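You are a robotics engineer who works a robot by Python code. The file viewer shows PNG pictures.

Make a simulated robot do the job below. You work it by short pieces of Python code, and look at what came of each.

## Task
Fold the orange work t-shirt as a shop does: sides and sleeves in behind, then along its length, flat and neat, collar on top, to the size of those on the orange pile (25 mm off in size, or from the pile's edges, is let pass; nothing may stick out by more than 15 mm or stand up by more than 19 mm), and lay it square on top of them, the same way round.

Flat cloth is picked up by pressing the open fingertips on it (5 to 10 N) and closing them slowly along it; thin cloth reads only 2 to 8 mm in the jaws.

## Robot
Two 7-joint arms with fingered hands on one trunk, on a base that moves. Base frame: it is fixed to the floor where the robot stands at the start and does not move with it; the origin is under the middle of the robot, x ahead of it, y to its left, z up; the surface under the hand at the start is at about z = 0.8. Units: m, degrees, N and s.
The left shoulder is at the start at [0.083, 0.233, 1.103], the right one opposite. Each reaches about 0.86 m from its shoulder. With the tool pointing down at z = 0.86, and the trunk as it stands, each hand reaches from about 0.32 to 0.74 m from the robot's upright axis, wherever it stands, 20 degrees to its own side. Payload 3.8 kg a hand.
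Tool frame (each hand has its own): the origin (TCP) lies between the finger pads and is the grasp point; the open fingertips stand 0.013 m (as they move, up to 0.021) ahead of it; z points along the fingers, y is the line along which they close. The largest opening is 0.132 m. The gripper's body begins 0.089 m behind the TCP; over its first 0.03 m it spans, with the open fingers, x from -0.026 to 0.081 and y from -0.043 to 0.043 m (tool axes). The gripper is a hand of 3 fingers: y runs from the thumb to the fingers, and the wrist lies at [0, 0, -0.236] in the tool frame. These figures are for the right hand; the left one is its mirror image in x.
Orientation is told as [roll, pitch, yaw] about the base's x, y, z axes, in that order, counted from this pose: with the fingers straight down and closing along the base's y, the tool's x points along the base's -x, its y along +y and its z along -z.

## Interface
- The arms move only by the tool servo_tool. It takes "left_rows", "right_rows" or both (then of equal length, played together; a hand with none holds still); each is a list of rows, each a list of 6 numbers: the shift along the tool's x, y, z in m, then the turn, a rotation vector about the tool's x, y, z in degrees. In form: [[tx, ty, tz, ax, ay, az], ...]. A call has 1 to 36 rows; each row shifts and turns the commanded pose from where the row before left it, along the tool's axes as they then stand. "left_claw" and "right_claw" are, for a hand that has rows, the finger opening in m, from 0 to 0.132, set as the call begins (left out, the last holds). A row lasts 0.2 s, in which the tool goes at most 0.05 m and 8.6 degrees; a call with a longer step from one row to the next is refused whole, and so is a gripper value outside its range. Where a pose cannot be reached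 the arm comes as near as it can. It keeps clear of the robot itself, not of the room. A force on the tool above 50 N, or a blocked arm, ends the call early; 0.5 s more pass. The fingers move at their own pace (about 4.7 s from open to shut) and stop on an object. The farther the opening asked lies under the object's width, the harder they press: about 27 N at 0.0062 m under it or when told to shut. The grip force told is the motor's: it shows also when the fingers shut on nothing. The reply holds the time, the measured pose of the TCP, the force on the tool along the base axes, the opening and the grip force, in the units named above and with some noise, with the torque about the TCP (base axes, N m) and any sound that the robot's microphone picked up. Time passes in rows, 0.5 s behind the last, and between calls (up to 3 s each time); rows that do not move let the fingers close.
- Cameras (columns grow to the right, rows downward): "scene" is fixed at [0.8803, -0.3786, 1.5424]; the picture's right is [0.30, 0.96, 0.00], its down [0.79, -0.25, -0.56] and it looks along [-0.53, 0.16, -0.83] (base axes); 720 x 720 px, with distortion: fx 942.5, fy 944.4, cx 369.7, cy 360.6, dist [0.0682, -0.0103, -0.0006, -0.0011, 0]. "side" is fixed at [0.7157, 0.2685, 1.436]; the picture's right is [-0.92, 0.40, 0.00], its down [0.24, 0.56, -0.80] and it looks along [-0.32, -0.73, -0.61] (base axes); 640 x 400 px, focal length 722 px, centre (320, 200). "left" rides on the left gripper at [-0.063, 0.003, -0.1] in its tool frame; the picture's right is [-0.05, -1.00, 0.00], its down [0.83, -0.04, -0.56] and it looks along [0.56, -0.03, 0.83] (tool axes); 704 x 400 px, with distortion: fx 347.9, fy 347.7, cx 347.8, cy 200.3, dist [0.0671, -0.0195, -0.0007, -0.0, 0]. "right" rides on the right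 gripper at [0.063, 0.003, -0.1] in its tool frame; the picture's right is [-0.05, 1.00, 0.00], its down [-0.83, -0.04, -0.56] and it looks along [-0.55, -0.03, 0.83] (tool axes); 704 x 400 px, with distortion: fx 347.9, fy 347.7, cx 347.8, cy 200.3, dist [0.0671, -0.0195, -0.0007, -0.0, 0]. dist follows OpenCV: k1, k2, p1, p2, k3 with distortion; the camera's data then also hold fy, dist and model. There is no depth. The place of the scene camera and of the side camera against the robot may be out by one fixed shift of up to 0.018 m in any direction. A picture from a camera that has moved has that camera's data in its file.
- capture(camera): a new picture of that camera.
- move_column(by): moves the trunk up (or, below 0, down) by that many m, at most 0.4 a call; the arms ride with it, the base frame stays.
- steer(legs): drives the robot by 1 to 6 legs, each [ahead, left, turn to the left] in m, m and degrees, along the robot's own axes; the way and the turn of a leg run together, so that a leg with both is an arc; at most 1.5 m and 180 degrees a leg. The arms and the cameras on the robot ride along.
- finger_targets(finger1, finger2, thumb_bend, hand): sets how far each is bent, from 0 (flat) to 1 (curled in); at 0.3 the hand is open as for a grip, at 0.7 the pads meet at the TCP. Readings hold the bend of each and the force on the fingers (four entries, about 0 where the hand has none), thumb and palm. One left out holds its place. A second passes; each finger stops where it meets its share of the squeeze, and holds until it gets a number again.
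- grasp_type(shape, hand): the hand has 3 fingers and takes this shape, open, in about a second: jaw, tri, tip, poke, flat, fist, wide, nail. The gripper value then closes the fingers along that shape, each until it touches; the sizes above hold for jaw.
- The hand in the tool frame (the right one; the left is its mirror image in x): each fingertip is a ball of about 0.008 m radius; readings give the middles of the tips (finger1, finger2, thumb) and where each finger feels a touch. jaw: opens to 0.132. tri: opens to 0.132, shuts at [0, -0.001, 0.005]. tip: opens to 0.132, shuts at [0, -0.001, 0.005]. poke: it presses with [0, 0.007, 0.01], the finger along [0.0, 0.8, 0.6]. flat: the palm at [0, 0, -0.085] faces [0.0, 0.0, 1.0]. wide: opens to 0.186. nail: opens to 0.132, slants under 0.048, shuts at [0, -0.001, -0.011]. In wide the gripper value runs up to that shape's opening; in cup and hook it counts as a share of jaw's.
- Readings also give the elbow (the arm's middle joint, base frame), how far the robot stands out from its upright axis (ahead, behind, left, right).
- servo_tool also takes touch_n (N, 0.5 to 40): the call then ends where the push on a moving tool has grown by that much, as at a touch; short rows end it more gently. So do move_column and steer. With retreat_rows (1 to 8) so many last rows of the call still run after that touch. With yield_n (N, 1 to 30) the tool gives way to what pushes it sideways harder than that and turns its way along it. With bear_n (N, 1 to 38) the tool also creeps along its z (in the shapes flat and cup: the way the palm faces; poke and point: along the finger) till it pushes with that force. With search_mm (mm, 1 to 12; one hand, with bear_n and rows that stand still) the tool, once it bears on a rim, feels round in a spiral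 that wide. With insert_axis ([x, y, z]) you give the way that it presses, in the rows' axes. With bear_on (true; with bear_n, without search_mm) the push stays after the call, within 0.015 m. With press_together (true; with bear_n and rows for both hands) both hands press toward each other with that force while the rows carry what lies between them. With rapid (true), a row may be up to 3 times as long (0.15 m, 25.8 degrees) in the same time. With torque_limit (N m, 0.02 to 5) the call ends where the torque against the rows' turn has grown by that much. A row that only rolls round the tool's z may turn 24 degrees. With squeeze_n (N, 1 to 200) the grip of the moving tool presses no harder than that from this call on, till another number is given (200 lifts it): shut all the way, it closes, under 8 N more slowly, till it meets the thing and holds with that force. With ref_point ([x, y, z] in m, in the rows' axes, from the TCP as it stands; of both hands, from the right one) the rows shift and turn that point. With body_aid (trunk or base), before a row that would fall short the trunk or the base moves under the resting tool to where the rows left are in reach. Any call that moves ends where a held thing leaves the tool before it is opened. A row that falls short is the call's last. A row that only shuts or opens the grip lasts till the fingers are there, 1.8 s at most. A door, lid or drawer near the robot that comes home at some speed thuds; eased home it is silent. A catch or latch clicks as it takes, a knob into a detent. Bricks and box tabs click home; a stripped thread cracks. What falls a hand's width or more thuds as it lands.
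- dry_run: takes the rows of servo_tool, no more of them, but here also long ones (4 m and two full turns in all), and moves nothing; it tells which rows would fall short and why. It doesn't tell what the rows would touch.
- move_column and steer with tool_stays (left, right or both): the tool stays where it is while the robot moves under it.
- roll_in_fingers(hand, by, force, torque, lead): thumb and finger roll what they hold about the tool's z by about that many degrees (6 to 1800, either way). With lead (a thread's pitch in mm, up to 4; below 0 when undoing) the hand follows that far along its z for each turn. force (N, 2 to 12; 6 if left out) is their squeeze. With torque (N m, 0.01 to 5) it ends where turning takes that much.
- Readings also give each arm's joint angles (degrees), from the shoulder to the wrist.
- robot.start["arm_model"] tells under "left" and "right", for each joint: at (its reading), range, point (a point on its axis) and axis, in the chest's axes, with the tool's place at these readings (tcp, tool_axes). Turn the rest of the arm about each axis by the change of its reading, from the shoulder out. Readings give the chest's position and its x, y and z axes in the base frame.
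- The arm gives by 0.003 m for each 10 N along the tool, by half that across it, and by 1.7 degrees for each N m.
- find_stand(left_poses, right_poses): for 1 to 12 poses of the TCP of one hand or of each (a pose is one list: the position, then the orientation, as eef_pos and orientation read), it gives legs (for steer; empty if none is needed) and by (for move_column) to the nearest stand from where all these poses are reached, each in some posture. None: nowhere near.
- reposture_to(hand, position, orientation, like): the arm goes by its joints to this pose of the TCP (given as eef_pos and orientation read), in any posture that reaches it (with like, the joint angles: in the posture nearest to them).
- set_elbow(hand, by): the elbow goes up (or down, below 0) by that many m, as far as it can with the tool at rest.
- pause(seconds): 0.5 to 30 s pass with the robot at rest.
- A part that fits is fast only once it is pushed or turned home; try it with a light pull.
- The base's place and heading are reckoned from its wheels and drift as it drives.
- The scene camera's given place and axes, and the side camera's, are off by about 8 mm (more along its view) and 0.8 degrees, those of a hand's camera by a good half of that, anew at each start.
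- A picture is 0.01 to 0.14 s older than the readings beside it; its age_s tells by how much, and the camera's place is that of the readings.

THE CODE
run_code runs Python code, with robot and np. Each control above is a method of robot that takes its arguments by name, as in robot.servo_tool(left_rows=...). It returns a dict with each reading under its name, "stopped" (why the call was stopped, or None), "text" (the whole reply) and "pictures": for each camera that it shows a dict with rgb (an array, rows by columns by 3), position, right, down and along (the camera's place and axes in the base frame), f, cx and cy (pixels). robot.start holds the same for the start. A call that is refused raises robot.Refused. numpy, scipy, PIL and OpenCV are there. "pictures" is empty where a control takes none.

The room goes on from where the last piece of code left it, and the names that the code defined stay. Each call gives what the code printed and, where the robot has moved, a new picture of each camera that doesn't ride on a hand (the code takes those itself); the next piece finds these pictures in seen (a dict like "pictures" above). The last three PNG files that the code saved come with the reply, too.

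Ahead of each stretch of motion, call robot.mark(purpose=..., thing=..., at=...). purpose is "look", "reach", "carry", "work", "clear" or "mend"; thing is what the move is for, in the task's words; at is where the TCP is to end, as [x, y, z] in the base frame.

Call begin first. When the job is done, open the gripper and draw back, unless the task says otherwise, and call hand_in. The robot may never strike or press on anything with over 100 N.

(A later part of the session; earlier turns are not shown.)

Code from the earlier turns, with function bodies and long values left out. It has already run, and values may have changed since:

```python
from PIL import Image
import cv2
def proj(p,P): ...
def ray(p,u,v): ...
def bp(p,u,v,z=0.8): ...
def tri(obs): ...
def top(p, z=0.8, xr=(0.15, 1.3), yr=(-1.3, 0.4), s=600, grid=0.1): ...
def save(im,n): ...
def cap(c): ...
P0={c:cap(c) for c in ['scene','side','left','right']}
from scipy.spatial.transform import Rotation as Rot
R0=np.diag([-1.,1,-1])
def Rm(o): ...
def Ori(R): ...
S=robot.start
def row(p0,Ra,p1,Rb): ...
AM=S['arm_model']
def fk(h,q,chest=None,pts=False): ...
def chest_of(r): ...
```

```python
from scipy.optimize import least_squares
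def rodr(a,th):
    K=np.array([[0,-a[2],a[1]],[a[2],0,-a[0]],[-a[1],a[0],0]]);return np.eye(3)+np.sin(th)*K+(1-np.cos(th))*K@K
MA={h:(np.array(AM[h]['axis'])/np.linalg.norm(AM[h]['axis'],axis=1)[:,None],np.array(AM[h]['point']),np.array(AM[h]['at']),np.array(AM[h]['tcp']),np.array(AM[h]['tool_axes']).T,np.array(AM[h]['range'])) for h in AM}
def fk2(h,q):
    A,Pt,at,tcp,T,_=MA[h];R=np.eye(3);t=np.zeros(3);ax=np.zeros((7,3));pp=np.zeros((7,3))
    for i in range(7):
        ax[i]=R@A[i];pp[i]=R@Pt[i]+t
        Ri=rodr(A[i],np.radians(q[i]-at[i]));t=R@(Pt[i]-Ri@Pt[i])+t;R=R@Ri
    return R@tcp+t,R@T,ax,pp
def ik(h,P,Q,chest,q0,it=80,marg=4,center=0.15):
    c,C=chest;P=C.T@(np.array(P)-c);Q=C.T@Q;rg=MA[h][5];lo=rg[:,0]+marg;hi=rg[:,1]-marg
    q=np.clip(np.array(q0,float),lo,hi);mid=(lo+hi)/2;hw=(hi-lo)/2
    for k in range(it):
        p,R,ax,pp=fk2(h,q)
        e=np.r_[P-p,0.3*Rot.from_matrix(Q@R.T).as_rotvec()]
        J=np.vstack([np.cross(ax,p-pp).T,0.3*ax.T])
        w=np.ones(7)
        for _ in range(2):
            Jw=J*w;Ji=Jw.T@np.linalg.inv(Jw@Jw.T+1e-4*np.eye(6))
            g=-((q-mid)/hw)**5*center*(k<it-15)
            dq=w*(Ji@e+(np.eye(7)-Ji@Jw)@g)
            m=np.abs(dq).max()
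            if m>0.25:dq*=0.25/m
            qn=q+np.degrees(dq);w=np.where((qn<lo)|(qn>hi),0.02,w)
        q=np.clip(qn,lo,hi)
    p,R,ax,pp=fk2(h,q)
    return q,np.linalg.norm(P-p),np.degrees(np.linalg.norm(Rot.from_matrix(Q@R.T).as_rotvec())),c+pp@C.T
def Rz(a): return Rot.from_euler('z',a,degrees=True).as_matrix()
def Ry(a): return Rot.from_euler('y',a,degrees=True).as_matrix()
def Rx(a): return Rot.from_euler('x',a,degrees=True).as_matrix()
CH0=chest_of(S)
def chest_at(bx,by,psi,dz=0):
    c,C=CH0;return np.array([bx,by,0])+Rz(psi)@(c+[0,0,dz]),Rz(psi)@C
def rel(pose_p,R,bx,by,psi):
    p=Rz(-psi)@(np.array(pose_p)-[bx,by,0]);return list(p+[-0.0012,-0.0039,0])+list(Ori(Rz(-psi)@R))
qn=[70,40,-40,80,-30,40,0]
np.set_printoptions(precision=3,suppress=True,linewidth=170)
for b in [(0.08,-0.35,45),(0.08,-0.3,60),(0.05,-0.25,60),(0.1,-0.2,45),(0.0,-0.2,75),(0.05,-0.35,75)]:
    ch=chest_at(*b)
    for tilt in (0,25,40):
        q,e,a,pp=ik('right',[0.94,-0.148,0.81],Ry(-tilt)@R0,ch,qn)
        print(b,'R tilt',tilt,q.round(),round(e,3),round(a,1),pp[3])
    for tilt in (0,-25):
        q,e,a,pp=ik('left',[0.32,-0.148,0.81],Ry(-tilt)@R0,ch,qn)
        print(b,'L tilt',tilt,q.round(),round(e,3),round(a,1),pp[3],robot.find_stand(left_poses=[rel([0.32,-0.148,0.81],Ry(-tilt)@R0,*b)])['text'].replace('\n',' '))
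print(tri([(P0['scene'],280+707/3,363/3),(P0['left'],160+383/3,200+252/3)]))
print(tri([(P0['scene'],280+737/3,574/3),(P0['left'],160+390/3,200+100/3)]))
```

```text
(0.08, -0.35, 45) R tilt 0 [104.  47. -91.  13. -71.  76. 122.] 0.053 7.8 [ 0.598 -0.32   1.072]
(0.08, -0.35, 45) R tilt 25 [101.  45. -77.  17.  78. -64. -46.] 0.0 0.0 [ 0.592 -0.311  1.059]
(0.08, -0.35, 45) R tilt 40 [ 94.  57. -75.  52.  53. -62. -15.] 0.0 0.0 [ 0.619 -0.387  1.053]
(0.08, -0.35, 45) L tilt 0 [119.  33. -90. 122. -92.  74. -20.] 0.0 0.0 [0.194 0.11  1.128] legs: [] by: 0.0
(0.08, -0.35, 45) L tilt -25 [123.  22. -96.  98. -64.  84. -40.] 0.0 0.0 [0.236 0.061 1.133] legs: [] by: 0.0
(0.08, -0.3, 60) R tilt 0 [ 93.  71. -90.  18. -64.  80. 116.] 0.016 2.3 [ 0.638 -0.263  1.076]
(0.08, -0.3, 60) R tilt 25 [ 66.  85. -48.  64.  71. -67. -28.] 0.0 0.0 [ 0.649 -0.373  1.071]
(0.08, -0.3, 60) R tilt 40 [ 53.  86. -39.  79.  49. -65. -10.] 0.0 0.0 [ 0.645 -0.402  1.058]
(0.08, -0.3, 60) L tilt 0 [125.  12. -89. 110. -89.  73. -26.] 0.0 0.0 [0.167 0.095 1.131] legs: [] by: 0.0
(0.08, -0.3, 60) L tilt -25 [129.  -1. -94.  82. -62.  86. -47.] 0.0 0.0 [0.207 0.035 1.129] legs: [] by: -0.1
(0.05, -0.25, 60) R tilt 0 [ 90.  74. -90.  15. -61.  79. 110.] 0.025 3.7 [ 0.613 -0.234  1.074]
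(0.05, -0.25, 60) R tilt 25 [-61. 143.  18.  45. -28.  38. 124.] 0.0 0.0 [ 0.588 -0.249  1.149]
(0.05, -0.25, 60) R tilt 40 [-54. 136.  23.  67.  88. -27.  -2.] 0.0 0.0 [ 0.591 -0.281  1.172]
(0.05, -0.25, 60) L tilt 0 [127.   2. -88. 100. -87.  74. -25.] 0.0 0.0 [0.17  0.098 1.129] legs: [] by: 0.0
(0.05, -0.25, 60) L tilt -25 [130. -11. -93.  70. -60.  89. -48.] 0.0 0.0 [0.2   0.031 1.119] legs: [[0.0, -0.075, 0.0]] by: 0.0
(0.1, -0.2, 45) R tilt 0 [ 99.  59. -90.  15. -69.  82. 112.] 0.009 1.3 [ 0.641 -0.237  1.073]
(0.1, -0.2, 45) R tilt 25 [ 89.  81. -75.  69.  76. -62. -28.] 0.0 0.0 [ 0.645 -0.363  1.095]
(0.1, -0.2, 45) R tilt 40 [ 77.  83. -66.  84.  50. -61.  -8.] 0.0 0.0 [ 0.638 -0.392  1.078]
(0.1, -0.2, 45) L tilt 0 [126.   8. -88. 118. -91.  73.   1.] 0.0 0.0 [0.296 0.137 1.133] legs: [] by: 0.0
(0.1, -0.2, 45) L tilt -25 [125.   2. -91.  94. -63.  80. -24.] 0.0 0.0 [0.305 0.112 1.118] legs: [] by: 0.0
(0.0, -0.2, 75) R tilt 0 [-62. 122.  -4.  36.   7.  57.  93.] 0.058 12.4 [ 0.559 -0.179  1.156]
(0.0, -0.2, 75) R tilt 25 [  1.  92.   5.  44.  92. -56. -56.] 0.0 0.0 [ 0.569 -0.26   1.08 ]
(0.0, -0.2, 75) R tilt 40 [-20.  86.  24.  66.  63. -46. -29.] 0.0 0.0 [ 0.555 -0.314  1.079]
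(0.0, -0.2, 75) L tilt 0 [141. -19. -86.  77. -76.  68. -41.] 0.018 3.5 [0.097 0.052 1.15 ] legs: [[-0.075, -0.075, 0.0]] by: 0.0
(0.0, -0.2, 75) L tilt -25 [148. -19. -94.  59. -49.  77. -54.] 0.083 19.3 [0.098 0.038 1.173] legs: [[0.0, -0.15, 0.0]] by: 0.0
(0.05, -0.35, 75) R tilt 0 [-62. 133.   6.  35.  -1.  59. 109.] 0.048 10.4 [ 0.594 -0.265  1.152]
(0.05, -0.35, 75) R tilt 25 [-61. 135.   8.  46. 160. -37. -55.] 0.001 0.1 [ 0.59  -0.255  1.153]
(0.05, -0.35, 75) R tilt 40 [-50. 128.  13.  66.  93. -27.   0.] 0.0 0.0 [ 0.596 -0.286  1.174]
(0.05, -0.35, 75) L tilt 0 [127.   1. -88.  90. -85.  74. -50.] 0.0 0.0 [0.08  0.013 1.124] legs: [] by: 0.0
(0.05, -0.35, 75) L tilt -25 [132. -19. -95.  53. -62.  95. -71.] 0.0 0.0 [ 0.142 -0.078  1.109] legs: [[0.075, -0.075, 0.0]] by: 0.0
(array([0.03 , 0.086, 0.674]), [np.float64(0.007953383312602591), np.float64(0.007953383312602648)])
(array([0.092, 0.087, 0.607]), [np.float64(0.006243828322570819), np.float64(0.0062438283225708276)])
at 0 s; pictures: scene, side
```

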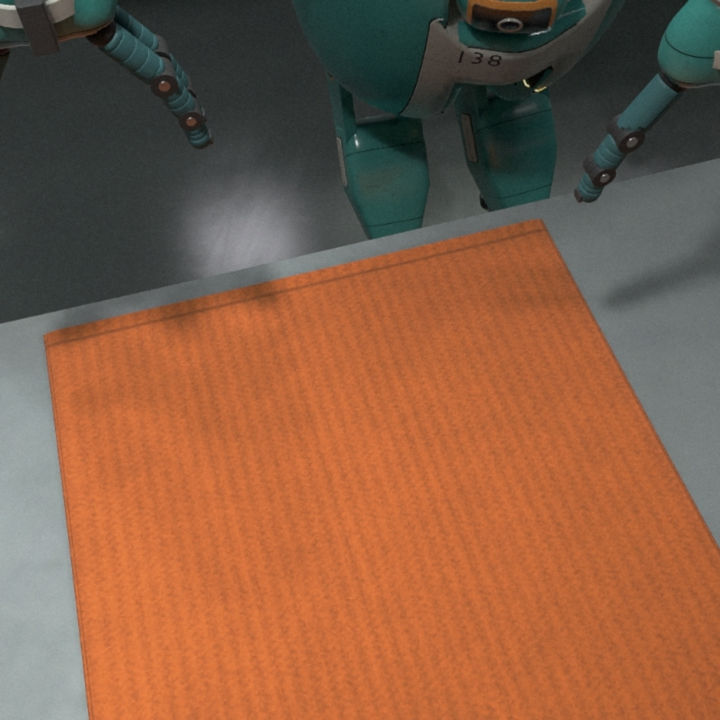

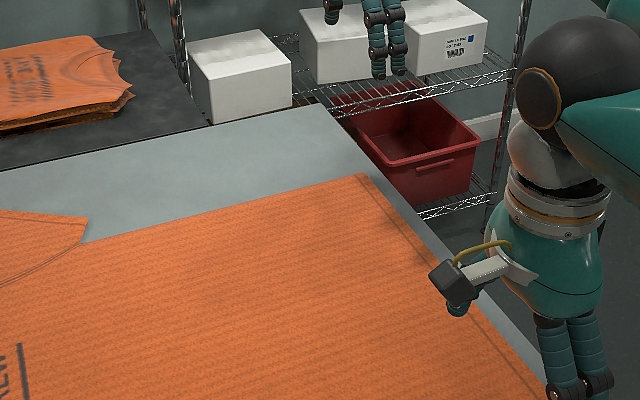

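```python
for lat in (0.1,0.0,-0.1,-0.2):
  for fwd in (0.34,0.30,0.26,0.22,0.18):
    r=robot.dry_run(left_rows=[row(S['left_eef_pos'],Rm(S['left_orientation']),[fwd,lat,0.81],Rm([0,0,-55]))])
    print(lat,fwd,r['text'].split('\n')[0][:200])
print(r.keys())
```

```text
0.1 0.34 every row is in reach
0.1 0.3 every row is in reach
0.1 0.26 left hand would fall short: row 1 (row 1: joint 4, 6 at its end (1 is at the shoulder); short by 0.028 m and 5.0 degrees; the last pose is in reach with the trunk moved by 0.05 m; with body_aid the ro
0.1 0.22 left hand would fall short: row 1 (row 1: joint 4 at its end (1 is at the shoulder); short by 0.075 m and 14.0 degrees; no clear posture reaches the last pose from here; it does with the base -0.071 m
0.1 0.18 left hand would fall short: row 1 (row 1: joint 4, 6 at its end (1 is at the shoulder); short by 0.108 m and 18.0 degrees; no clear posture reaches the last pose from here; it does with the base -0.07
0.0 0.34 every row is in reach
0.0 0.3 every row is in reach
0.0 0.26 every row is in reach
0.0 0.22 left hand would fall short: row 1 (row 1: the arm would meet the robot's body; short by 0.006 m and 1.0 degrees; no clear posture reaches the last pose from here; it does with the base 0.0 m ahead and
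0.0 0.18 left hand would fall short: row 1 (row 1: the arm would meet the robot's body; short by 0.064 m and 11.0 degrees; no clear posture reaches the last pose from here; it does with the base 0.0 m ahead an
-0.1 0.34 every row is in reach
-0.1 0.3 every row is in reach
-0.1 0.26 every row is in reach
-0.1 0.22 every row is in reach
-0.1 0.18 every row is in reach
-0.2 0.34 every row is in reach
-0.2 0.3 every row is in reach
-0.2 0.26 every row is in reach
-0.2 0.22 every row is in reach
-0.2 0.18 every row is in reach
dict_keys(['stopped', 'text', 'every row is in reach', 'left fingertips at the last pose, as now bent (base frame)', 'pictures'])
at 0 s; pictures: scene, side
```

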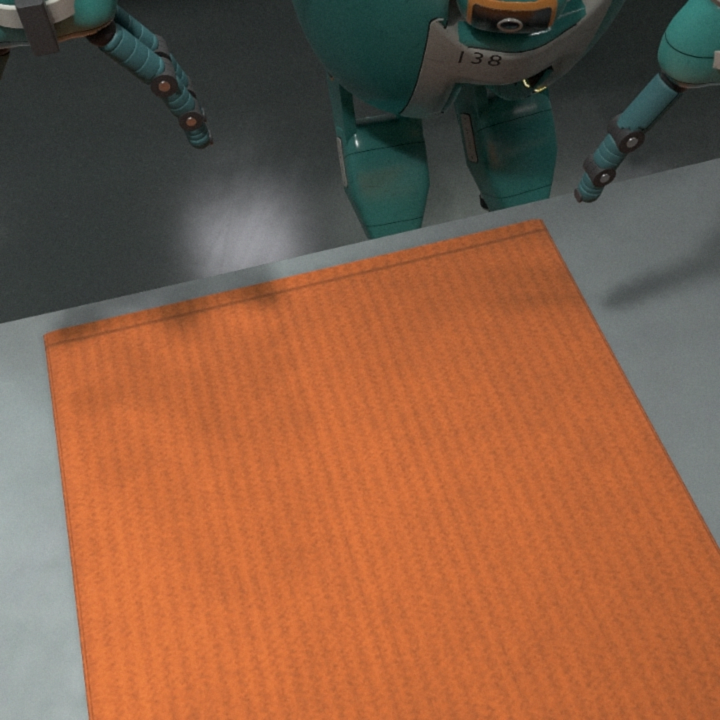

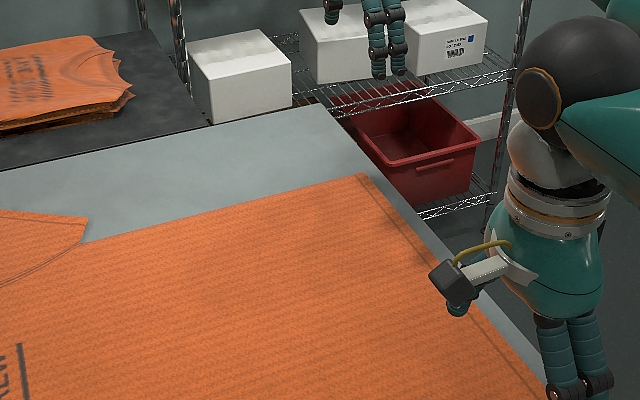

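```python
ST=dict(S)
def upd(r):
    for k,v in r.items():
        if k not in('pictures',): ST[k]=v
    return r
def show(r=None):
    r=r or ST
    print('t',r.get('time'),'stopped',r.get('stopped'),'base',ST['robot x, y, heading'],'chest',ST['chest position'],round(np.degrees(np.arcsin(-ST['chest axes'][0][2])),1))
    for h in('left','right'):
        print(' ',h,ST[h+'_eef_pos'],ST[h+'_orientation'],'F',ST[h+'_contact_force'],'w',ST[h+'_width'],'g',ST[h+'_gripper_force'],'q',np.round(ST[h+'_joint angles']))
def leg_to(x,y,psi,frm=None):
    bx,by,h=frm or ST['robot x, y, heading'];th=np.radians(psi-h)
    d=(Rz(-h)@[x-bx,y-by,0])[:2]
    if abs(th)>1e-4:
        V=np.array([[np.sin(th),-(1-np.cos(th))],[1-np.cos(th),np.sin(th)]])/th;d=np.linalg.solve(V,d)
    return [float(d[0]),float(d[1]),float(psi-h)]
robot.mark(purpose='reach',thing='orange work t-shirt',at=[0.53,-0.17,1.07])
r=upd(robot.steer(legs=[leg_to(-0.02,-0.23,55)]));print(r['text'])
PL=cap('left');PR=cap('right');save(PL['rgb'],'a');save(PR['rgb'],'b');save(top(PR,xr=(0.2,1.3),yr=(-0.7,0.9)),'c')
```

```text
time: 3.0
left_eef_pos: [0.2378, 0.1275, 0.9966]
left_orientation: [0.2, 0.0, 54.5]
left_contact_force: [0.0, 0.1, 0.1]
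left_ft_torque: [-0.02, -0.01, 0.0]
left_width: 0.1319
left_gripper_force: 0.0
left_shape: jaw
left_bend: [0.3, 0.3, 0.3]
left_finger forces: [0.1, 0.1, 0.1, 0.0, 0.0, 0.0]
left_fingertips: [[-0.0112, 0.0742, 0.0049], [0.0114, 0.0743, 0.0054], [-0.0002, -0.0751, 0.0036]]
left_joint angles: [128.7, 44.1, -74.5, 99.3, -71.3, 93.7, -5.4]
left_elbow: [-0.032, 0.25, 1.2051]
right_eef_pos: [0.5368, -0.178, 1.0709]
right_orientation: [0.1, 0.3, 54.4]
right_contact_force: [0.2, 0.1, 0.0]
right_ft_torque: [-0.02, 0.03, 0.0]
right_width: 0.1319
right_gripper_force: 0.0
right_shape: jaw
right_bend: [0.3, 0.3, 0.3]
right_finger forces: [0.1, 0.0, 0.0, 0.0, 0.0, 0.0]
right_fingertips: [[0.0127, 0.0746, 0.0055], [-0.0114, 0.0739, 0.0054], [-0.0001, -0.0746, 0.0041]]
right_joint angles: [-54.0, 108.4, 106.4, 104.3, 113.2, -110.1, -59.0]
right_elbow: [0.4878, -0.4511, 1.1951]
trunk travel left (down, up): [-0.39, 0.092]
robot x, y, heading: [-0.0182, -0.2295, 54.3]
stands out: [0.53, 0.28, 0.34, 0.61]
chest position: [0.0028, -0.2007, 1.0895]
chest axes: [[0.5266, 0.7361, -0.4252], [-0.8135, 0.5816, -0.0005], [0.2469, 0.3462, 0.9051]]
at 3 s; pictures: scene, side, a.png, b.png, c.png
```

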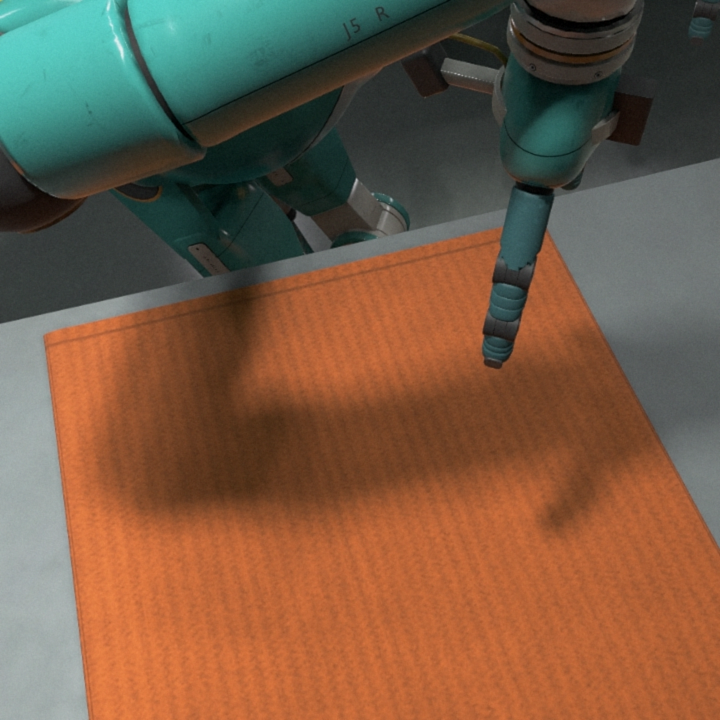

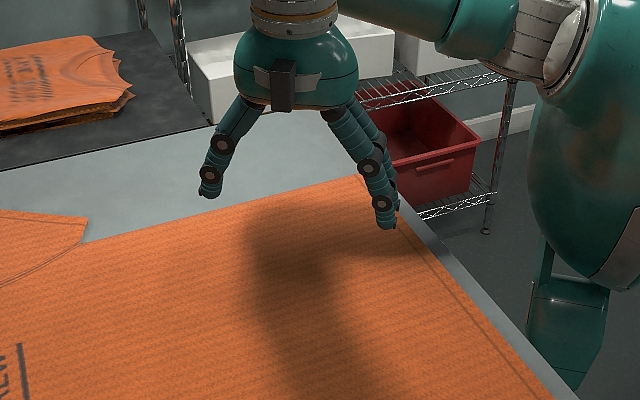

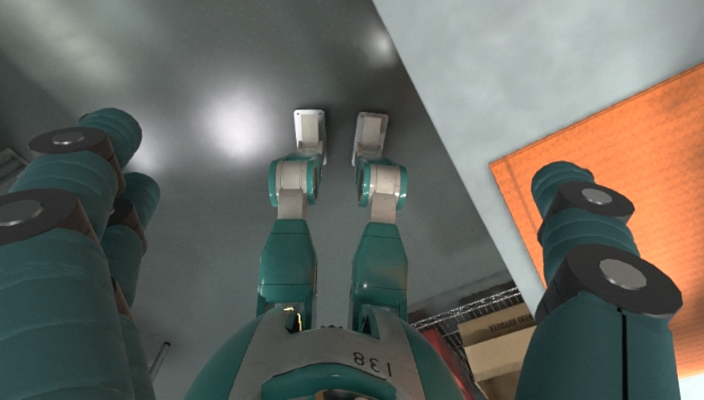

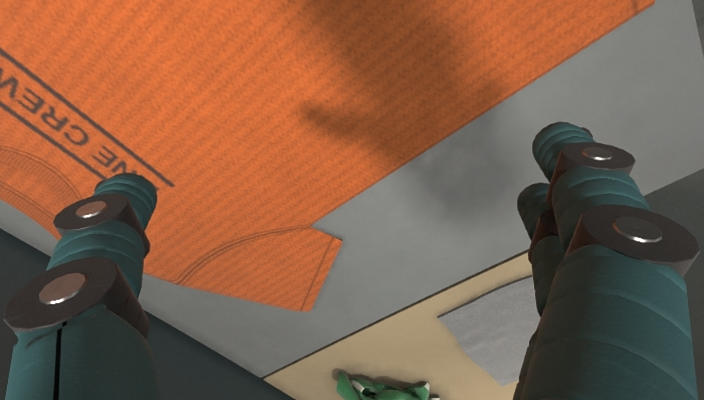

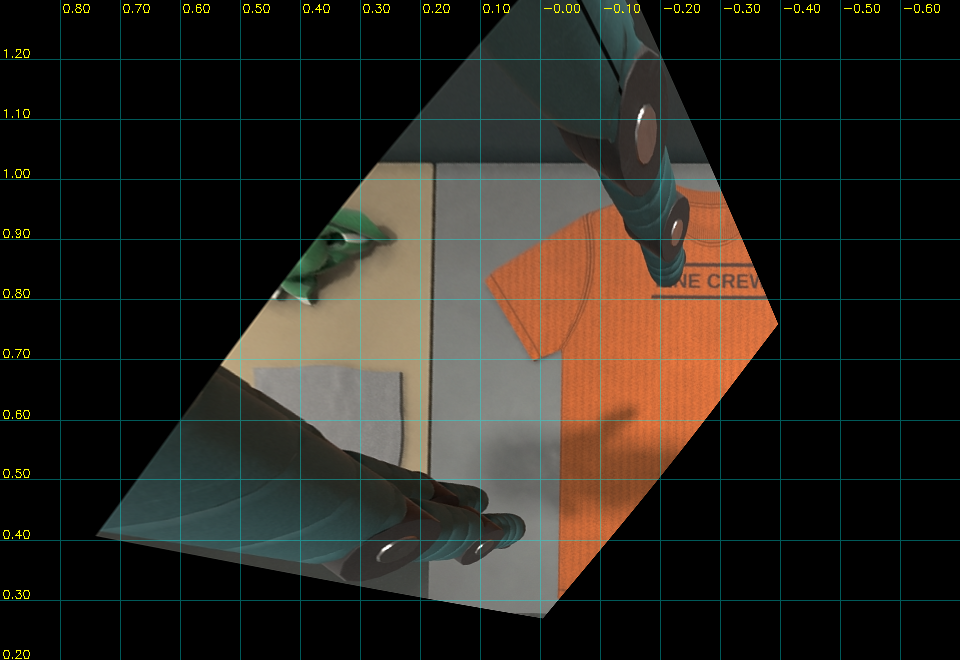

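```python
print(PL['position'])
print('toes',bp(PL,296,110,0.03),bp(PL,389,115,0.03))
print('left knee',tri([(PL,315,165),(seen['scene'],395,200)]), bp(PL,359,165,0.5),bp(PL,407,170,0.5),bp(PL,270,165,0.5))
for z in(0.45,0.5,0.55): print(z,bp(PL,400,163,z))
print('chest side', [bp(seen['side'],528,180,z) for z in (0.85,0.9,0.95)])
print('hem corner L',bp(PL,490,163),bp(PR,655,2), 'sleeve',bp(PR,312,312),bp(PR,343,240),bp(PR,312,226))
print('R side', bp(P0['right'],290,291),bp(P0['right'],231,0),bp(P0['right'],258,285),bp(P0['right'],224,342))
print('collar',bp(P0['right'],200+790/4,270+480/4),bp(P0['right'],200+1110/4,270+475/4))
save(cv2.resize(seen['scene']['rgb'][100:300,100:460],None,fx=3,fy=3,interpolation=cv2.INTER_CUBIC),'a')
save(cv2.resize(PL['rgb'][0:400,300:600],None,fx=3,fy=3,interpolation=cv2.INTER_CUBIC),'b')
```

```text
[0.272 0.179 1.097]
toes [-0.068 -0.045  0.03 ] [ 0.17  -0.216  0.03 ]
left knee (array([ 0.037, -0.055,  0.553]), [np.float64(0.03393889042677902), np.float64(0.033938890426779)]) [ 0.118 -0.098  0.5  ] [ 0.191 -0.157  0.5  ] [-0.026 -0.006  0.5  ]
0.45 [ 0.18  -0.163  0.45 ]
0.5 [ 0.187 -0.136  0.5  ]
0.55 [ 0.194 -0.11   0.55 ]
chest side [array([ 0.124, -0.362,  0.85 ]), array([ 0.175, -0.308,  0.9  ]), array([ 0.225, -0.254,  0.95 ])]
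hem corner L [ 0.301 -0.023  0.8  ] [ 0.302 -0.03   0.8  ] sleeve [0.83  0.097 0.8  ] [0.697 0.012 0.8  ] [ 0.714 -0.033  0.8  ]
R side [ 0.711 -0.529  0.8  ] [ 0.325 -0.526  0.8  ] [ 0.695 -0.575  0.8  ] [ 0.827 -0.658  0.8  ]
collar [ 0.996 -0.358  0.8  ] [ 0.996 -0.205  0.8  ]
at 3 s; pictures: a.png, b.png
```

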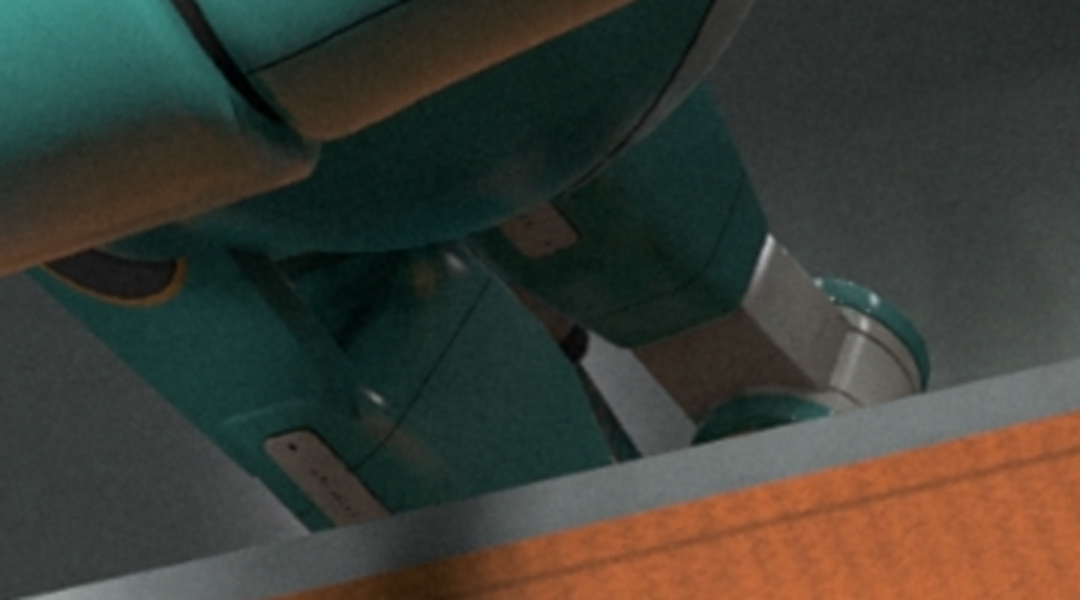

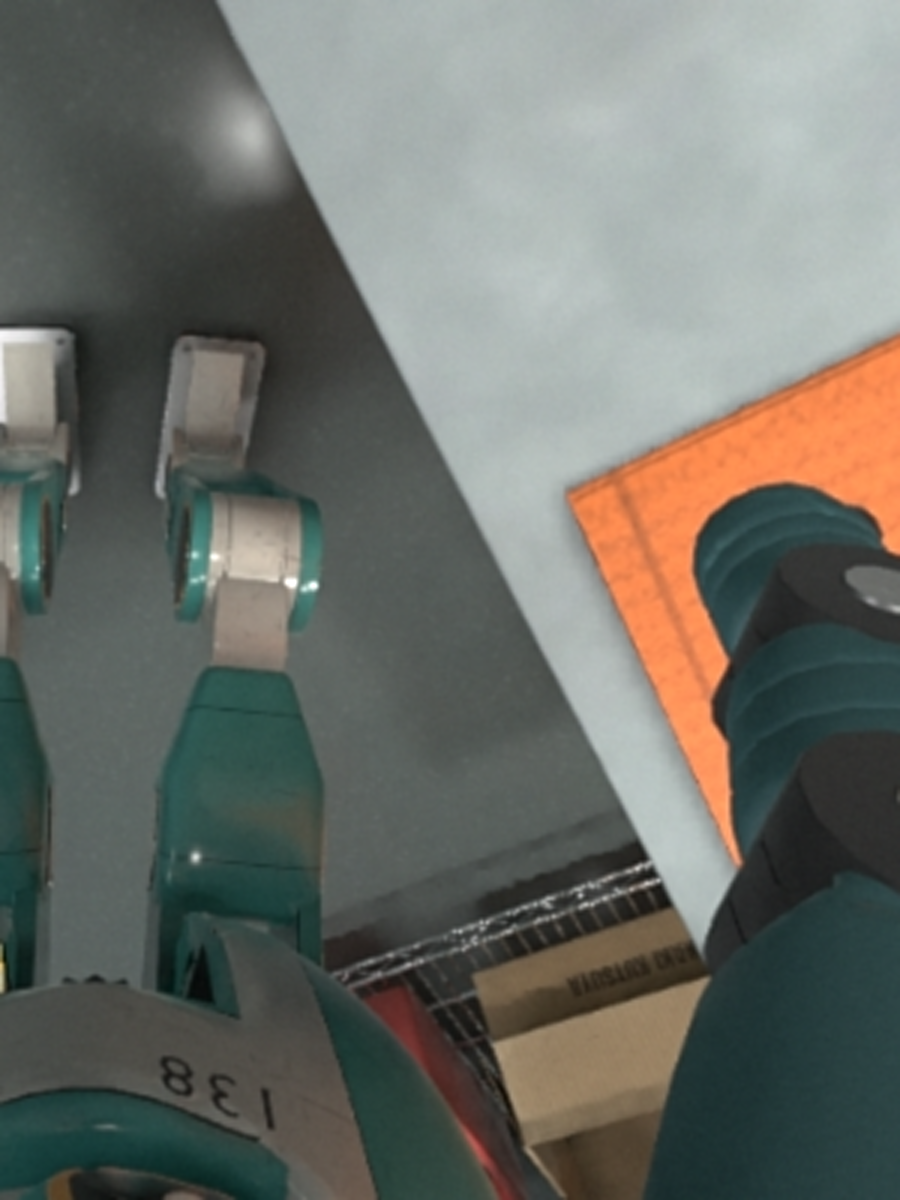

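```python
from scipy.interpolate import CubicSpline,PchipInterpolator
def crease(c,phi,th,L=0.62,tR=12,tL=0):
    Rc=Rz(phi)@Rx(th);c=np.array(c,float);u=Rz(phi)@[1,0,0]
    return (c-u*L/2,Rc@Ry(-tL)@R0),(c+u*L/2,Rc@Ry(-tR)@R0)
B=(0.055,-0.19,60);ch=chest_at(*B)
def b2w(f,l,B): return list((np.array([B[0],B[1],0])+Rz(B[2])@[f,l,0])[:2])
keys=np.array([[0.632,-0.141,0.81,0,0],[0.63,-0.141,0.90,-6,8],[0.61,-0.10,1.05,-20,35],b2w(0.45,-0.3,B)+[1.2,-28,58],b2w(0.55,-0.1,B)+[1.33,-30,70]])
f=PchipInterpolator(np.arange(len(keys)),keys)
for br in ([90,60,-80,30,80,-70,-50],[90,60,-80,30,-80,70,110]):
    q=br
    for t in np.linspace(0,4,9):
        k=f(t);l,r=crease(k[:3],k[3],k[4]);q,e,a,pp=ik('right',*r,ch,q);print('R',t,q.round(),round(e,3),round(a,1),pp[3])
    ch2=chest_at(0,-0.315,0,0.09)
    for k in ([0.55,-0.415,1.42,70],[0.7,-0.315,1.38,70],[0.84,-0.315,1.32,70],[0.7,-0.315,1.18,55],[0.55,-0.315,1.03,40],[0.45,-0.315,0.92,30],[0.35,-0.315,0.82,20]):
        l,r=crease(k[:3],-90,k[3]);q,e,a,pp=ik('right',*r,ch2,q);print('R lay',q.round(),round(e,3),round(a,1),pp[3])
q=ST['left_joint angles']
for t in np.linspace(0,4,9):
    k=f(t);l,r=crease(k[:3],k[3],k[4]);q,e,a,pp=ik('left',*l,ch,q);print('L',t,q.round(),round(e,3),round(a,1),pp[3])
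for k in ([0.55,-0.415,1.42,70],[0.7,-0.315,1.38,70],[0.84,-0.315,1.32,70],[0.7,-0.315,1.18,55],[0.55,-0.315,1.03,40],[0.45,-0.315,0.92,30],[0.35,-0.315,0.82,20]):
    l,r=crease(k[:3],-90,k[3]);q,e,a,pp=ik('left',*l,ch2,q);print('L lay',q.round(),round(e,3),round(a,1),pp[3])
```

```text
R 0.0 [ 69.  87. -55.  41.  95. -71. -58.] 0.0 0.0 [ 0.624 -0.265  1.081]
R 0.5 [ 65.  92. -47.  44.  95. -74. -56.] 0.0 0.0 [ 0.621 -0.287  1.098]
R 1.0 [ 55.  99. -36.  48. 101. -75. -54.] 0.0 0.0 [ 0.612 -0.32   1.125]
R 1.5 [ 75. 116. -69.  59. 126. -65. -52.] 0.0 0.0 [ 0.58  -0.366  1.193]
R 2.0 [113. 129. -88.  73. 117. -64. -39.] 0.0 0.0 [ 0.54  -0.433  1.187]
R 2.5 [120. 135. -81.  88. 109. -61. -20.] 0.0 0.0 [ 0.517 -0.462  1.176]
R 3.0 [120. 134. -71. 101.  98. -59.   5.] 0.0 0.0 [ 0.52  -0.457  1.181]
R 3.5 [113. 125. -52. 108.  86. -63.  27.] 0.0 0.0 [ 0.546 -0.416  1.204]
R 4.0 [118. 100. -39. 107.  68. -85.  41.] 0.0 0.0 [ 0.599 -0.293  1.208]
R lay [118. 100. -40. 107.  68. -85.  41.] 0.0 0.0 [ 0.182 -0.838  1.298]
R lay [123.  74. -54.  90.  49. -80.  48.] 0.0 0.0 [ 0.307 -0.757  1.298]
R lay [118.  54. -52.  54.  39. -61.  36.] 0.0 0.0 [ 0.374 -0.671  1.263]
R lay [108.  76. -61.  99.  51. -77.  57.] 0.0 0.0 [ 0.303 -0.78   1.245]
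R lay [ 98.  89. -69. 129.  55. -80.  74.] 0.0 0.0 [ 0.243 -0.828  1.235]
R lay [ 47.  74. -25. 140.  44. -98.  67.] 0.0 0.0 [ 0.199 -0.84   1.082]
R lay [  18.   40.   -8.  140.   18. -111.   37.] 0.016 1.9 [ 0.075 -0.754  0.912]
R 0.0 [ 79.  89. -76.  41. -74.  66. 121.] 0.0 0.0 [ 0.624 -0.259  1.098]
R 0.5 [ 80.  94. -74.  45. -73.  69. 123.] 0.0 0.0 [ 0.621 -0.281  1.119]
R 1.0 [ 78. 102. -70.  50. -68.  70. 125.] 0.0 0.0 [ 0.61  -0.315  1.147]
R 1.5 [ 63. 116. -60.  59. -51.  64. 127.] 0.0 0.0 [ 0.579 -0.363  1.198]
R 2.0 [ 56. 134. -66.  72. -21.  50. 123.] 0.0 0.0 [ 0.522 -0.391  1.268]
R 2.5 [ 69. 143. -65.  87. -27.  41. 138.] 0.0 0.0 [ 0.475 -0.428  1.284]
R 3.0 [ 79. 143. -55.  97. -50.  38. 168.] 0.006 1.8 [ 0.47  -0.445  1.272]
R 3.5 [ 64. 143. -37.  95. -40.  32. 168.] 0.029 9.1 [ 0.472 -0.409  1.303]
R 4.0 [ 48. 143. -18.  91. -32.  28. 168.] 0.054 16.7 [ 0.477 -0.366  1.324]
R lay [ 48. 143. -18.  91. -32.  28. 168.] 0.054 16.7 [ 0.059 -0.769  1.414]
R lay [  7. 143.  12.  79. -25.  13. 168.] 0.088 20.2 [ 0.172 -0.747  1.407]
R lay [-25. 143.  37.  59. -33.  10. 168.] 0.149 15.9 [ 0.247 -0.746  1.348]
R lay [ -6. 143.   9.  91. -22.   4. 168.] 0.081 20.4 [ 0.206 -0.749  1.384]
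R lay [-28. 134.  49. 121.  63. -60.  83.] 0.0 0.0 [ 0.223 -0.782  1.33 ]
R lay [-37. 135.  42. 134.  52. -60.  97.] 0.0 0.0 [ 0.235 -0.786  1.308]
R lay [-54. 142.  39. 139.  38. -60. 113.] 0.0 0.0 [ 0.272 -0.771  1.264]
L 0.0 [130.  -6. -86.  98. -86.  73. -20.] 0.0 0.0 [0.195 0.117 1.13 ]
L 0.5 [135.  -3. -83.  99. -82.  77. -23.] 0.0 0.0 [0.19  0.119 1.16 ]
L 1.0 [141.  -0. -79.  99. -78.  83. -28.] 0.0 0.0 [0.181 0.116 1.2  ]
L 1.5 [149.   6. -76. 102. -76.  92. -36.] 0.0 0.0 [0.158 0.115 1.254]
L 2.0 [157.  15. -75. 107. -80.  99. -46.] 0.0 0.0 [0.116 0.126 1.307]
L 2.5 [159.  30. -76. 116. -87. 102. -58.] 0.0 0.0 [0.046 0.166 1.339]
L 3.0 [156.  50. -75. 122. -99. 102. -75.] 0.0 0.0 [-0.049  0.22   1.336]
L 3.5 [ 149.   67.  -68.  122. -108.   99.  -96.] 0.0 0.0 [-0.139  0.254  1.301]
L 4.0 [ 140.   81.  -58.  113. -112.   89. -119.] 0.0 0.0 [-0.213  0.261  1.259]
L lay [ 140.   81.  -58.  113. -112.   89. -119.] 0.0 0.0 [0.257 0.143 1.349]
L lay [ 130.   82.  -68.   89. -114.   63. -137.] 0.0 0.0 [0.269 0.153 1.317]
L lay [ 131.   63.  -85.   54. -106.   41. -148.] 0.0 0.0 [0.342 0.071 1.313]
L lay [ 118.   85.  -77.   99. -115.   57. -128.] 0.0 0.0 [0.267 0.171 1.277]
L lay [  96.   98.  -69.  128. -117.   61. -114.] 0.0 0.0 [0.2   0.215 1.25 ]
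L lay [  45.   94.  -30.  139. -125.   67. -111.] 0.0 0.0 [0.164 0.236 1.181]
L lay [  11.   51.   -0.  140. -141.   94. -141.] 0.011 1.1 [0.049 0.174 0.959]
at 3 s; pictures: none, as the robot has not moved
```

```python
robot.mark(purpose='reach',thing='orange work t-shirt, shoulder and hem at the left fold line',at=[0.92,-0.141,0.88])
r=upd(robot.steer(legs=[leg_to(0.055,-0.19,60)]));show(r)
Rr=Ry(-12)@R0
q,e,a,pp=ik('right',[0.915,-0.141,0.90],Rr,chest_of(ST),[60,95,-40,48,100,-75,-54]);print(q,e,a)
if r['stopped'] is None:
    r=upd(robot.reposture_to(hand='right',position=[0.915,-0.141,0.90],orientation=[float(v) for v in Ori(Rr)],like=[float(v) for v in q]));show(r)
PL=cap('left');PR=cap('right');save(PL['rgb'],'a');save(PR['rgb'],'b');save(top(PR,xr=(0.8,1.05),yr=(-0.35,0.05),s=2500,grid=0.02),'c')
```

```text
t 4.4 stopped None base [0.0544, -0.192, 60.2] chest [0.0742, -0.159, 1.0898] 25.2
  left [0.2765, 0.1902, 0.9963] [0.3, 0.0, 60.0] F [0.7, -0.2, 0.6] w 0.1319 g 0.2 q [129.  44. -74.  99. -71.  94.  -5.]
  right [0.6038, -0.0845, 1.0704] [0.1, 0.4, 59.9] F [0.2, 0.1, 0.2] w 0.1319 g 0.1 q [ -54.  108.  106.  104.  113. -110.  -59.]
[ 68.096  98.118 -47.408  55.893  93.353 -79.983 -50.351] 2.19536777917256e-16 1.5595732701074204e-14
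t 9.4 stopped None base [0.0547, -0.1918, 60.2] chest [0.0738, -0.1595, 1.0909] 25.0
  left [0.2761, 0.19, 0.9967] [0.2, 0.0, 60.0] F [0.0, 0.2, 0.2] w 0.1319 g 0.1 q [128.  44. -75.  99. -71.  94.  -5.]
  right [0.9154, -0.1406, 0.9] [-0.2, -11.8, -0.1] F [0.4, 0.2, 0.0] w 0.1319 g 0.2 q [ 66.  97. -43.  55.  91. -81. -50.]
at 9 s; pictures: scene, side, a.png, b.png, c.png
```

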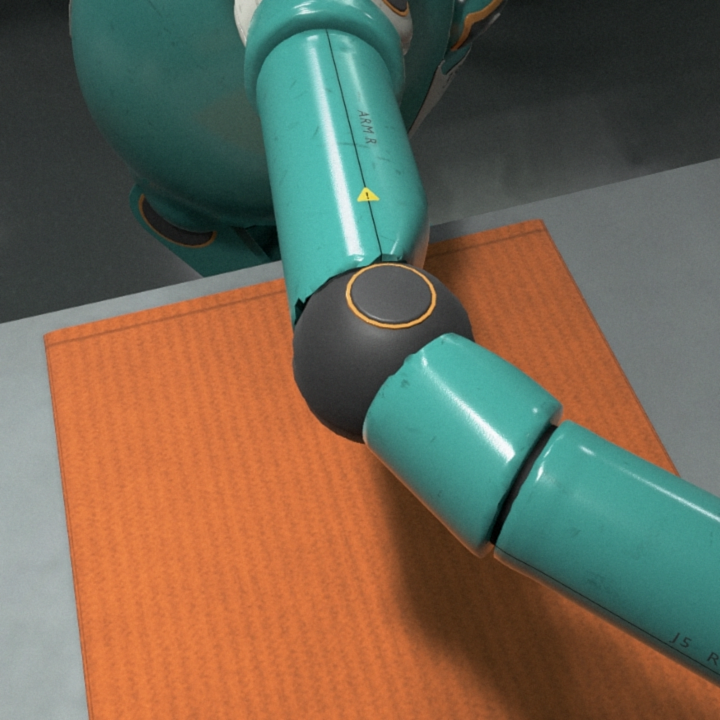

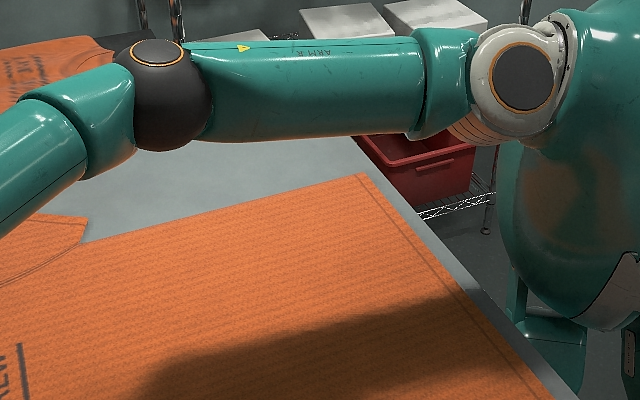

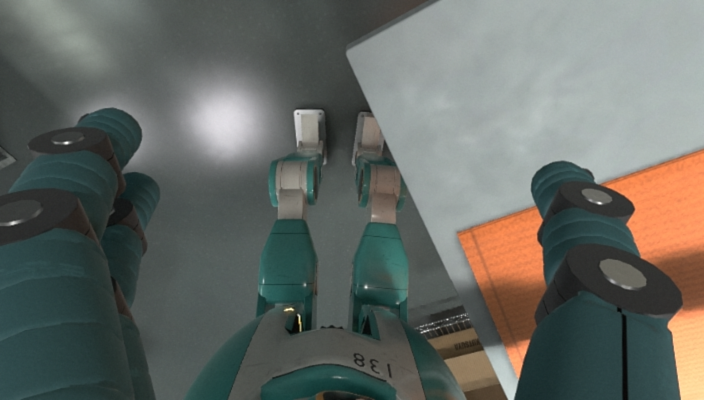

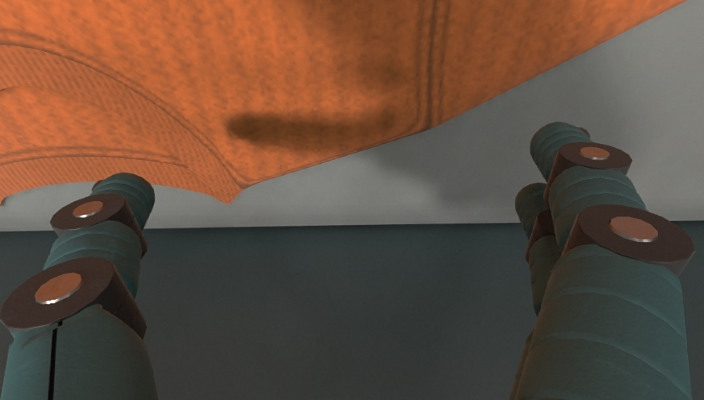

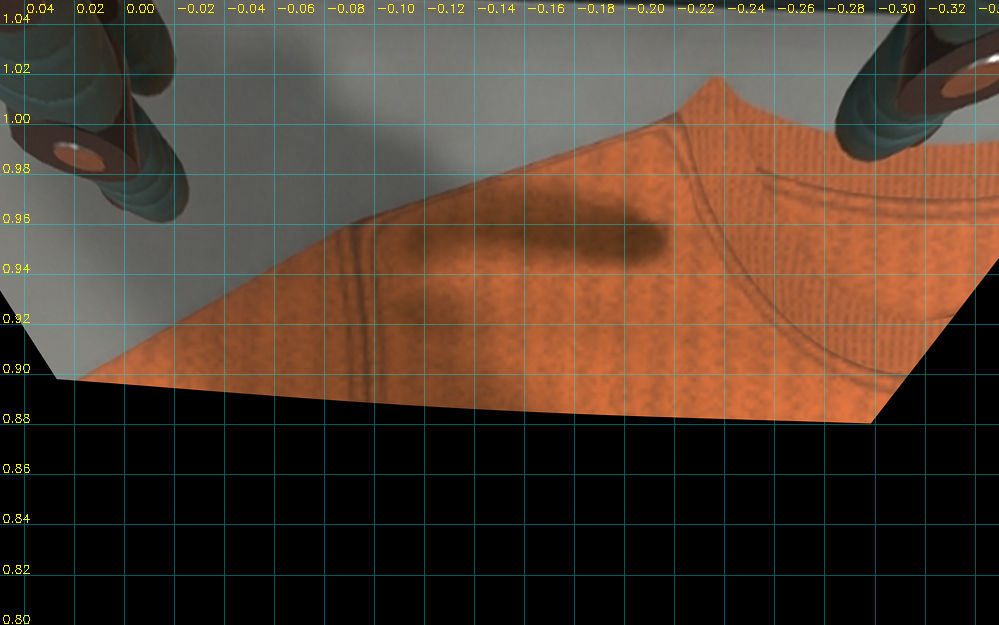

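```python
def ang(a,b): return round(float(np.degrees(np.arctan2(b[1]-a[1],b[0]-a[0]))),2)
for z in (0.80,0.805):
    a,b=bp(PR,10,231,z),bp(PR,695,221,z);print('far edge',a,b,ang(a,b))
    a,b=bp(PL,345,52,z),bp(PL,505,398,z);print('front edge',a,b,ang(b,a))
    a,b=bp(PL,457,232,z),bp(PL,703,151,z);print('left side',a,b,ang(a,b))
    print('collar tips',bp(PR,229,204,z),bp(PR,1,205,z),'shoulder seam',bp(PR,432,127,z),'neck seam',bp(PR,246,186,z))
a,b=bp(P0['left'],170,211),bp(P0['left'],700,226);print('front edge 0',a,b,ang(b,a))
a,b=bp(P0['right'],310,398),bp(P0['right'],510,395);print('far edge 0',a,b,ang(a,b))
print('seam0',bp(P0['right'],200+515/4,270+418/4),bp(P0['right'],200+765/4,270+463/4),bp(P0['right'],200+1147/4,270+457/4))
save(top(PL,xr=(0.2,0.55),yr=(-0.3,0.25),s=1800,grid=0.05),'a')
```

```text
far edge [ 1.041 -0.413  0.8  ] [1.061 0.124 0.8  ] 87.82
front edge [0.276 0.196 0.8  ] [ 0.265 -0.377  0.8  ] 88.9
left side [ 0.301 -0.021  0.8  ] [ 0.522 -0.027  0.8  ] -1.63
collar tips [ 1.02  -0.235  0.8  ] [ 1.012 -0.398  0.8  ] shoulder seam [ 0.96  -0.089  0.8  ] neck seam [ 1.003 -0.218  0.8  ]
far edge [ 1.035 -0.406  0.805] [1.055 0.117 0.805] 87.82
front edge [0.276 0.197 0.805] [ 0.266 -0.366  0.805] 88.9
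left side [ 0.301 -0.016  0.805] [ 0.518 -0.023  0.805] -1.63
collar tips [ 1.015 -0.233  0.805] [ 1.007 -0.391  0.805] shoulder seam [ 0.956 -0.091  0.805] neck seam [ 0.998 -0.216  0.805]
front edge 0 [0.282 0.175 0.8  ] [ 0.294 -0.37   0.8  ] 91.22
far edge 0 [ 1.015 -0.531  0.8  ] [ 1.02 -0.14  0.8 ] 89.36
seam0 [ 0.937 -0.488  0.8  ] [ 0.981 -0.371  0.8  ] [ 0.981 -0.19   0.8  ]
at 9 s; pictures: a.png
```

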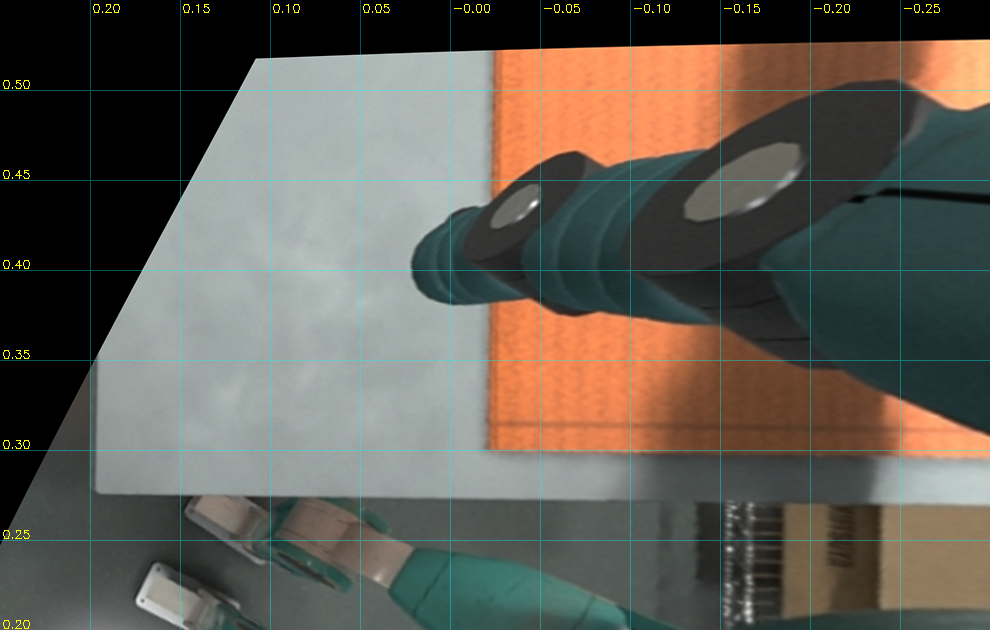

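```python
from scipy.spatial.transform import Slerp,RotationSpline
def pose(h): return np.array(ST[h+'_eef_pos'],float),Rm(ST[h+'_orientation'])
def rows_from(start,poses):
    out=[];p,R=start
    for p1,R1 in poses:
        out.append([float(v) for v in row(p,R,p1,R1)]);p,R=np.array(p1),R1
    return out
def dense(start,wps,n=200):
    pts=[start]+list(wps);P=np.array([p for p,_ in pts],float);Rs=Rot.from_matrix([R for _,R in pts])
    t=np.arange(len(pts));s=np.linspace(0,len(pts)-1,n)
    Pf=PchipInterpolator(t,P)(s)
    if len(pts)>2:
        rv=(Rs*Rs[len(pts)//2].inv()).as_rotvec();Rf=(Rot.from_rotvec(PchipInterpolator(t,rv)(s))*Rs[len(pts)//2]).as_matrix()
    else: Rf=Slerp(t,Rs)(s).as_matrix()
    return Pf,Rf
def timed(D,v=0.03,w=6.0,nmin=2,ease=True):
    # D: hand -> (P,R) dense paths of equal length; gives hand -> poses per row
    cost=0
    for P,R in D.values():
        dp=np.linalg.norm(np.diff(P,axis=0),axis=1)/v
        da=np.degrees((Rot.from_matrix(R[1:])*Rot.from_matrix(R[:-1]).inv()).magnitude())/w
        cost=np.maximum(cost,np.maximum(dp,da))
    c=np.r_[0,np.cumsum(cost+1e-9)];tot=c[-1]
    n=max(nmin,int(np.ceil(tot))+(2 if ease and tot>2 else 0))
    wt=np.ones(n)
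    if ease and n>=5: wt[0]=wt[-1]=0.35;wt[1]=wt[-2]=0.75
    u=np.interp(np.cumsum(wt)/wt.sum()*tot,c,np.arange(len(c)))
    out={}
    for h,(P,R) in D.items():
        idx=np.arange(len(P));Pi=np.stack([np.interp(u,idx,P[:,k]) for k in range(3)],1)
        Ri=Slerp(idx,Rot.from_matrix(R))(np.clip(u,0,len(P)-1)).as_matrix();out[h]=list(zip(Pi,Ri))
    return out
def play(T,dry=False,claw=None,**kw):
    a={h+'_rows':rows_from(pose(h),T[h]) for h in T}
    if dry:
        r=robot.dry_run(**a);print(len(list(T.values())[0]),'rows:',r['text'].split('\n')[0][:600], [l[:400] for l in r['text'].split('\n')[1:] if 'short' in l]);return r
    for h,c in (claw or {}).items(): a[h+'_claw']=c
    r=upd(robot.servo_tool(**a,**kw));show(r);return r
def move(left=None,right=None,v=0.03,w=6.0,nmin=2,dry=False,claw=None,ease=True,**kw):
    D={h:dense(pose(h),wp) for h,wp in(('left',left),('right',right)) if wp}
    return play(timed(D,v,w,nmin,ease),dry=dry,claw=claw,**kw)
def tips(h):
    p,R=pose(h);return p+np.array(ST[h+'_fingertips'])@R.T
RL=Rz(-2)@R0;RR=Rz(-2)@Ry(-16)@R0
wl=[([0.33,0.03,0.95],Rz(28)@R0),([0.335,-0.128,0.87],RL)];wr=[([0.93,-0.16,0.88],RR),([0.94,-0.167,0.86],RR)]
r=move(wl,wr,v=0.04,dry=True)
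if 'every row' in r['text']:
    move(wl,wr,v=0.04,claw={'left':0.075,'right':0.075})
    print(ST['left_fingertips'],ST['right_fingertips']);print(tips('left'),tips('right'))
    PL2=cap('left');PR2=cap('right');save(PL2['rgb'],'a');save(PR2['rgb'],'b')
```

```text
13 rows: every row is in reach []
t 12.4 stopped None base [0.0547, -0.1918, 60.2] chest [0.074, -0.1592, 1.0895] 25.2
  left [0.3347, -0.1276, 0.8696] [0.3, 0.0, -2.1] F [0.4, -0.1, 0.6] w 0.0745 g 0.0 q [131.  -2. -78.  97. -83.  82. -26.]
  right [0.9402, -0.1666, 0.8599] [0.1, -16.2, -1.8] F [0.2, 0.3, 0.3] w 0.0751 g 0.0 q [ 61.  98. -48.  54.  95. -70. -51.]
[[-0.012, 0.0453, 0.0048], [0.0118, 0.045, 0.0047], [0.0005, -0.0469, 0.0042]] [[0.0121, 0.0451, 0.0053], [-0.0124, 0.0457, 0.0049], [0.0, -0.0463, 0.0032]]
[[ 0.348 -0.083  0.865]
 [ 0.325 -0.082  0.865]
 [ 0.332 -0.174  0.865]] [[ 0.931 -0.121  0.852]
 [ 0.955 -0.121  0.859]
 [ 0.94  -0.213  0.857]]
at 12 s; pictures: scene, side, a.png, b.png
```

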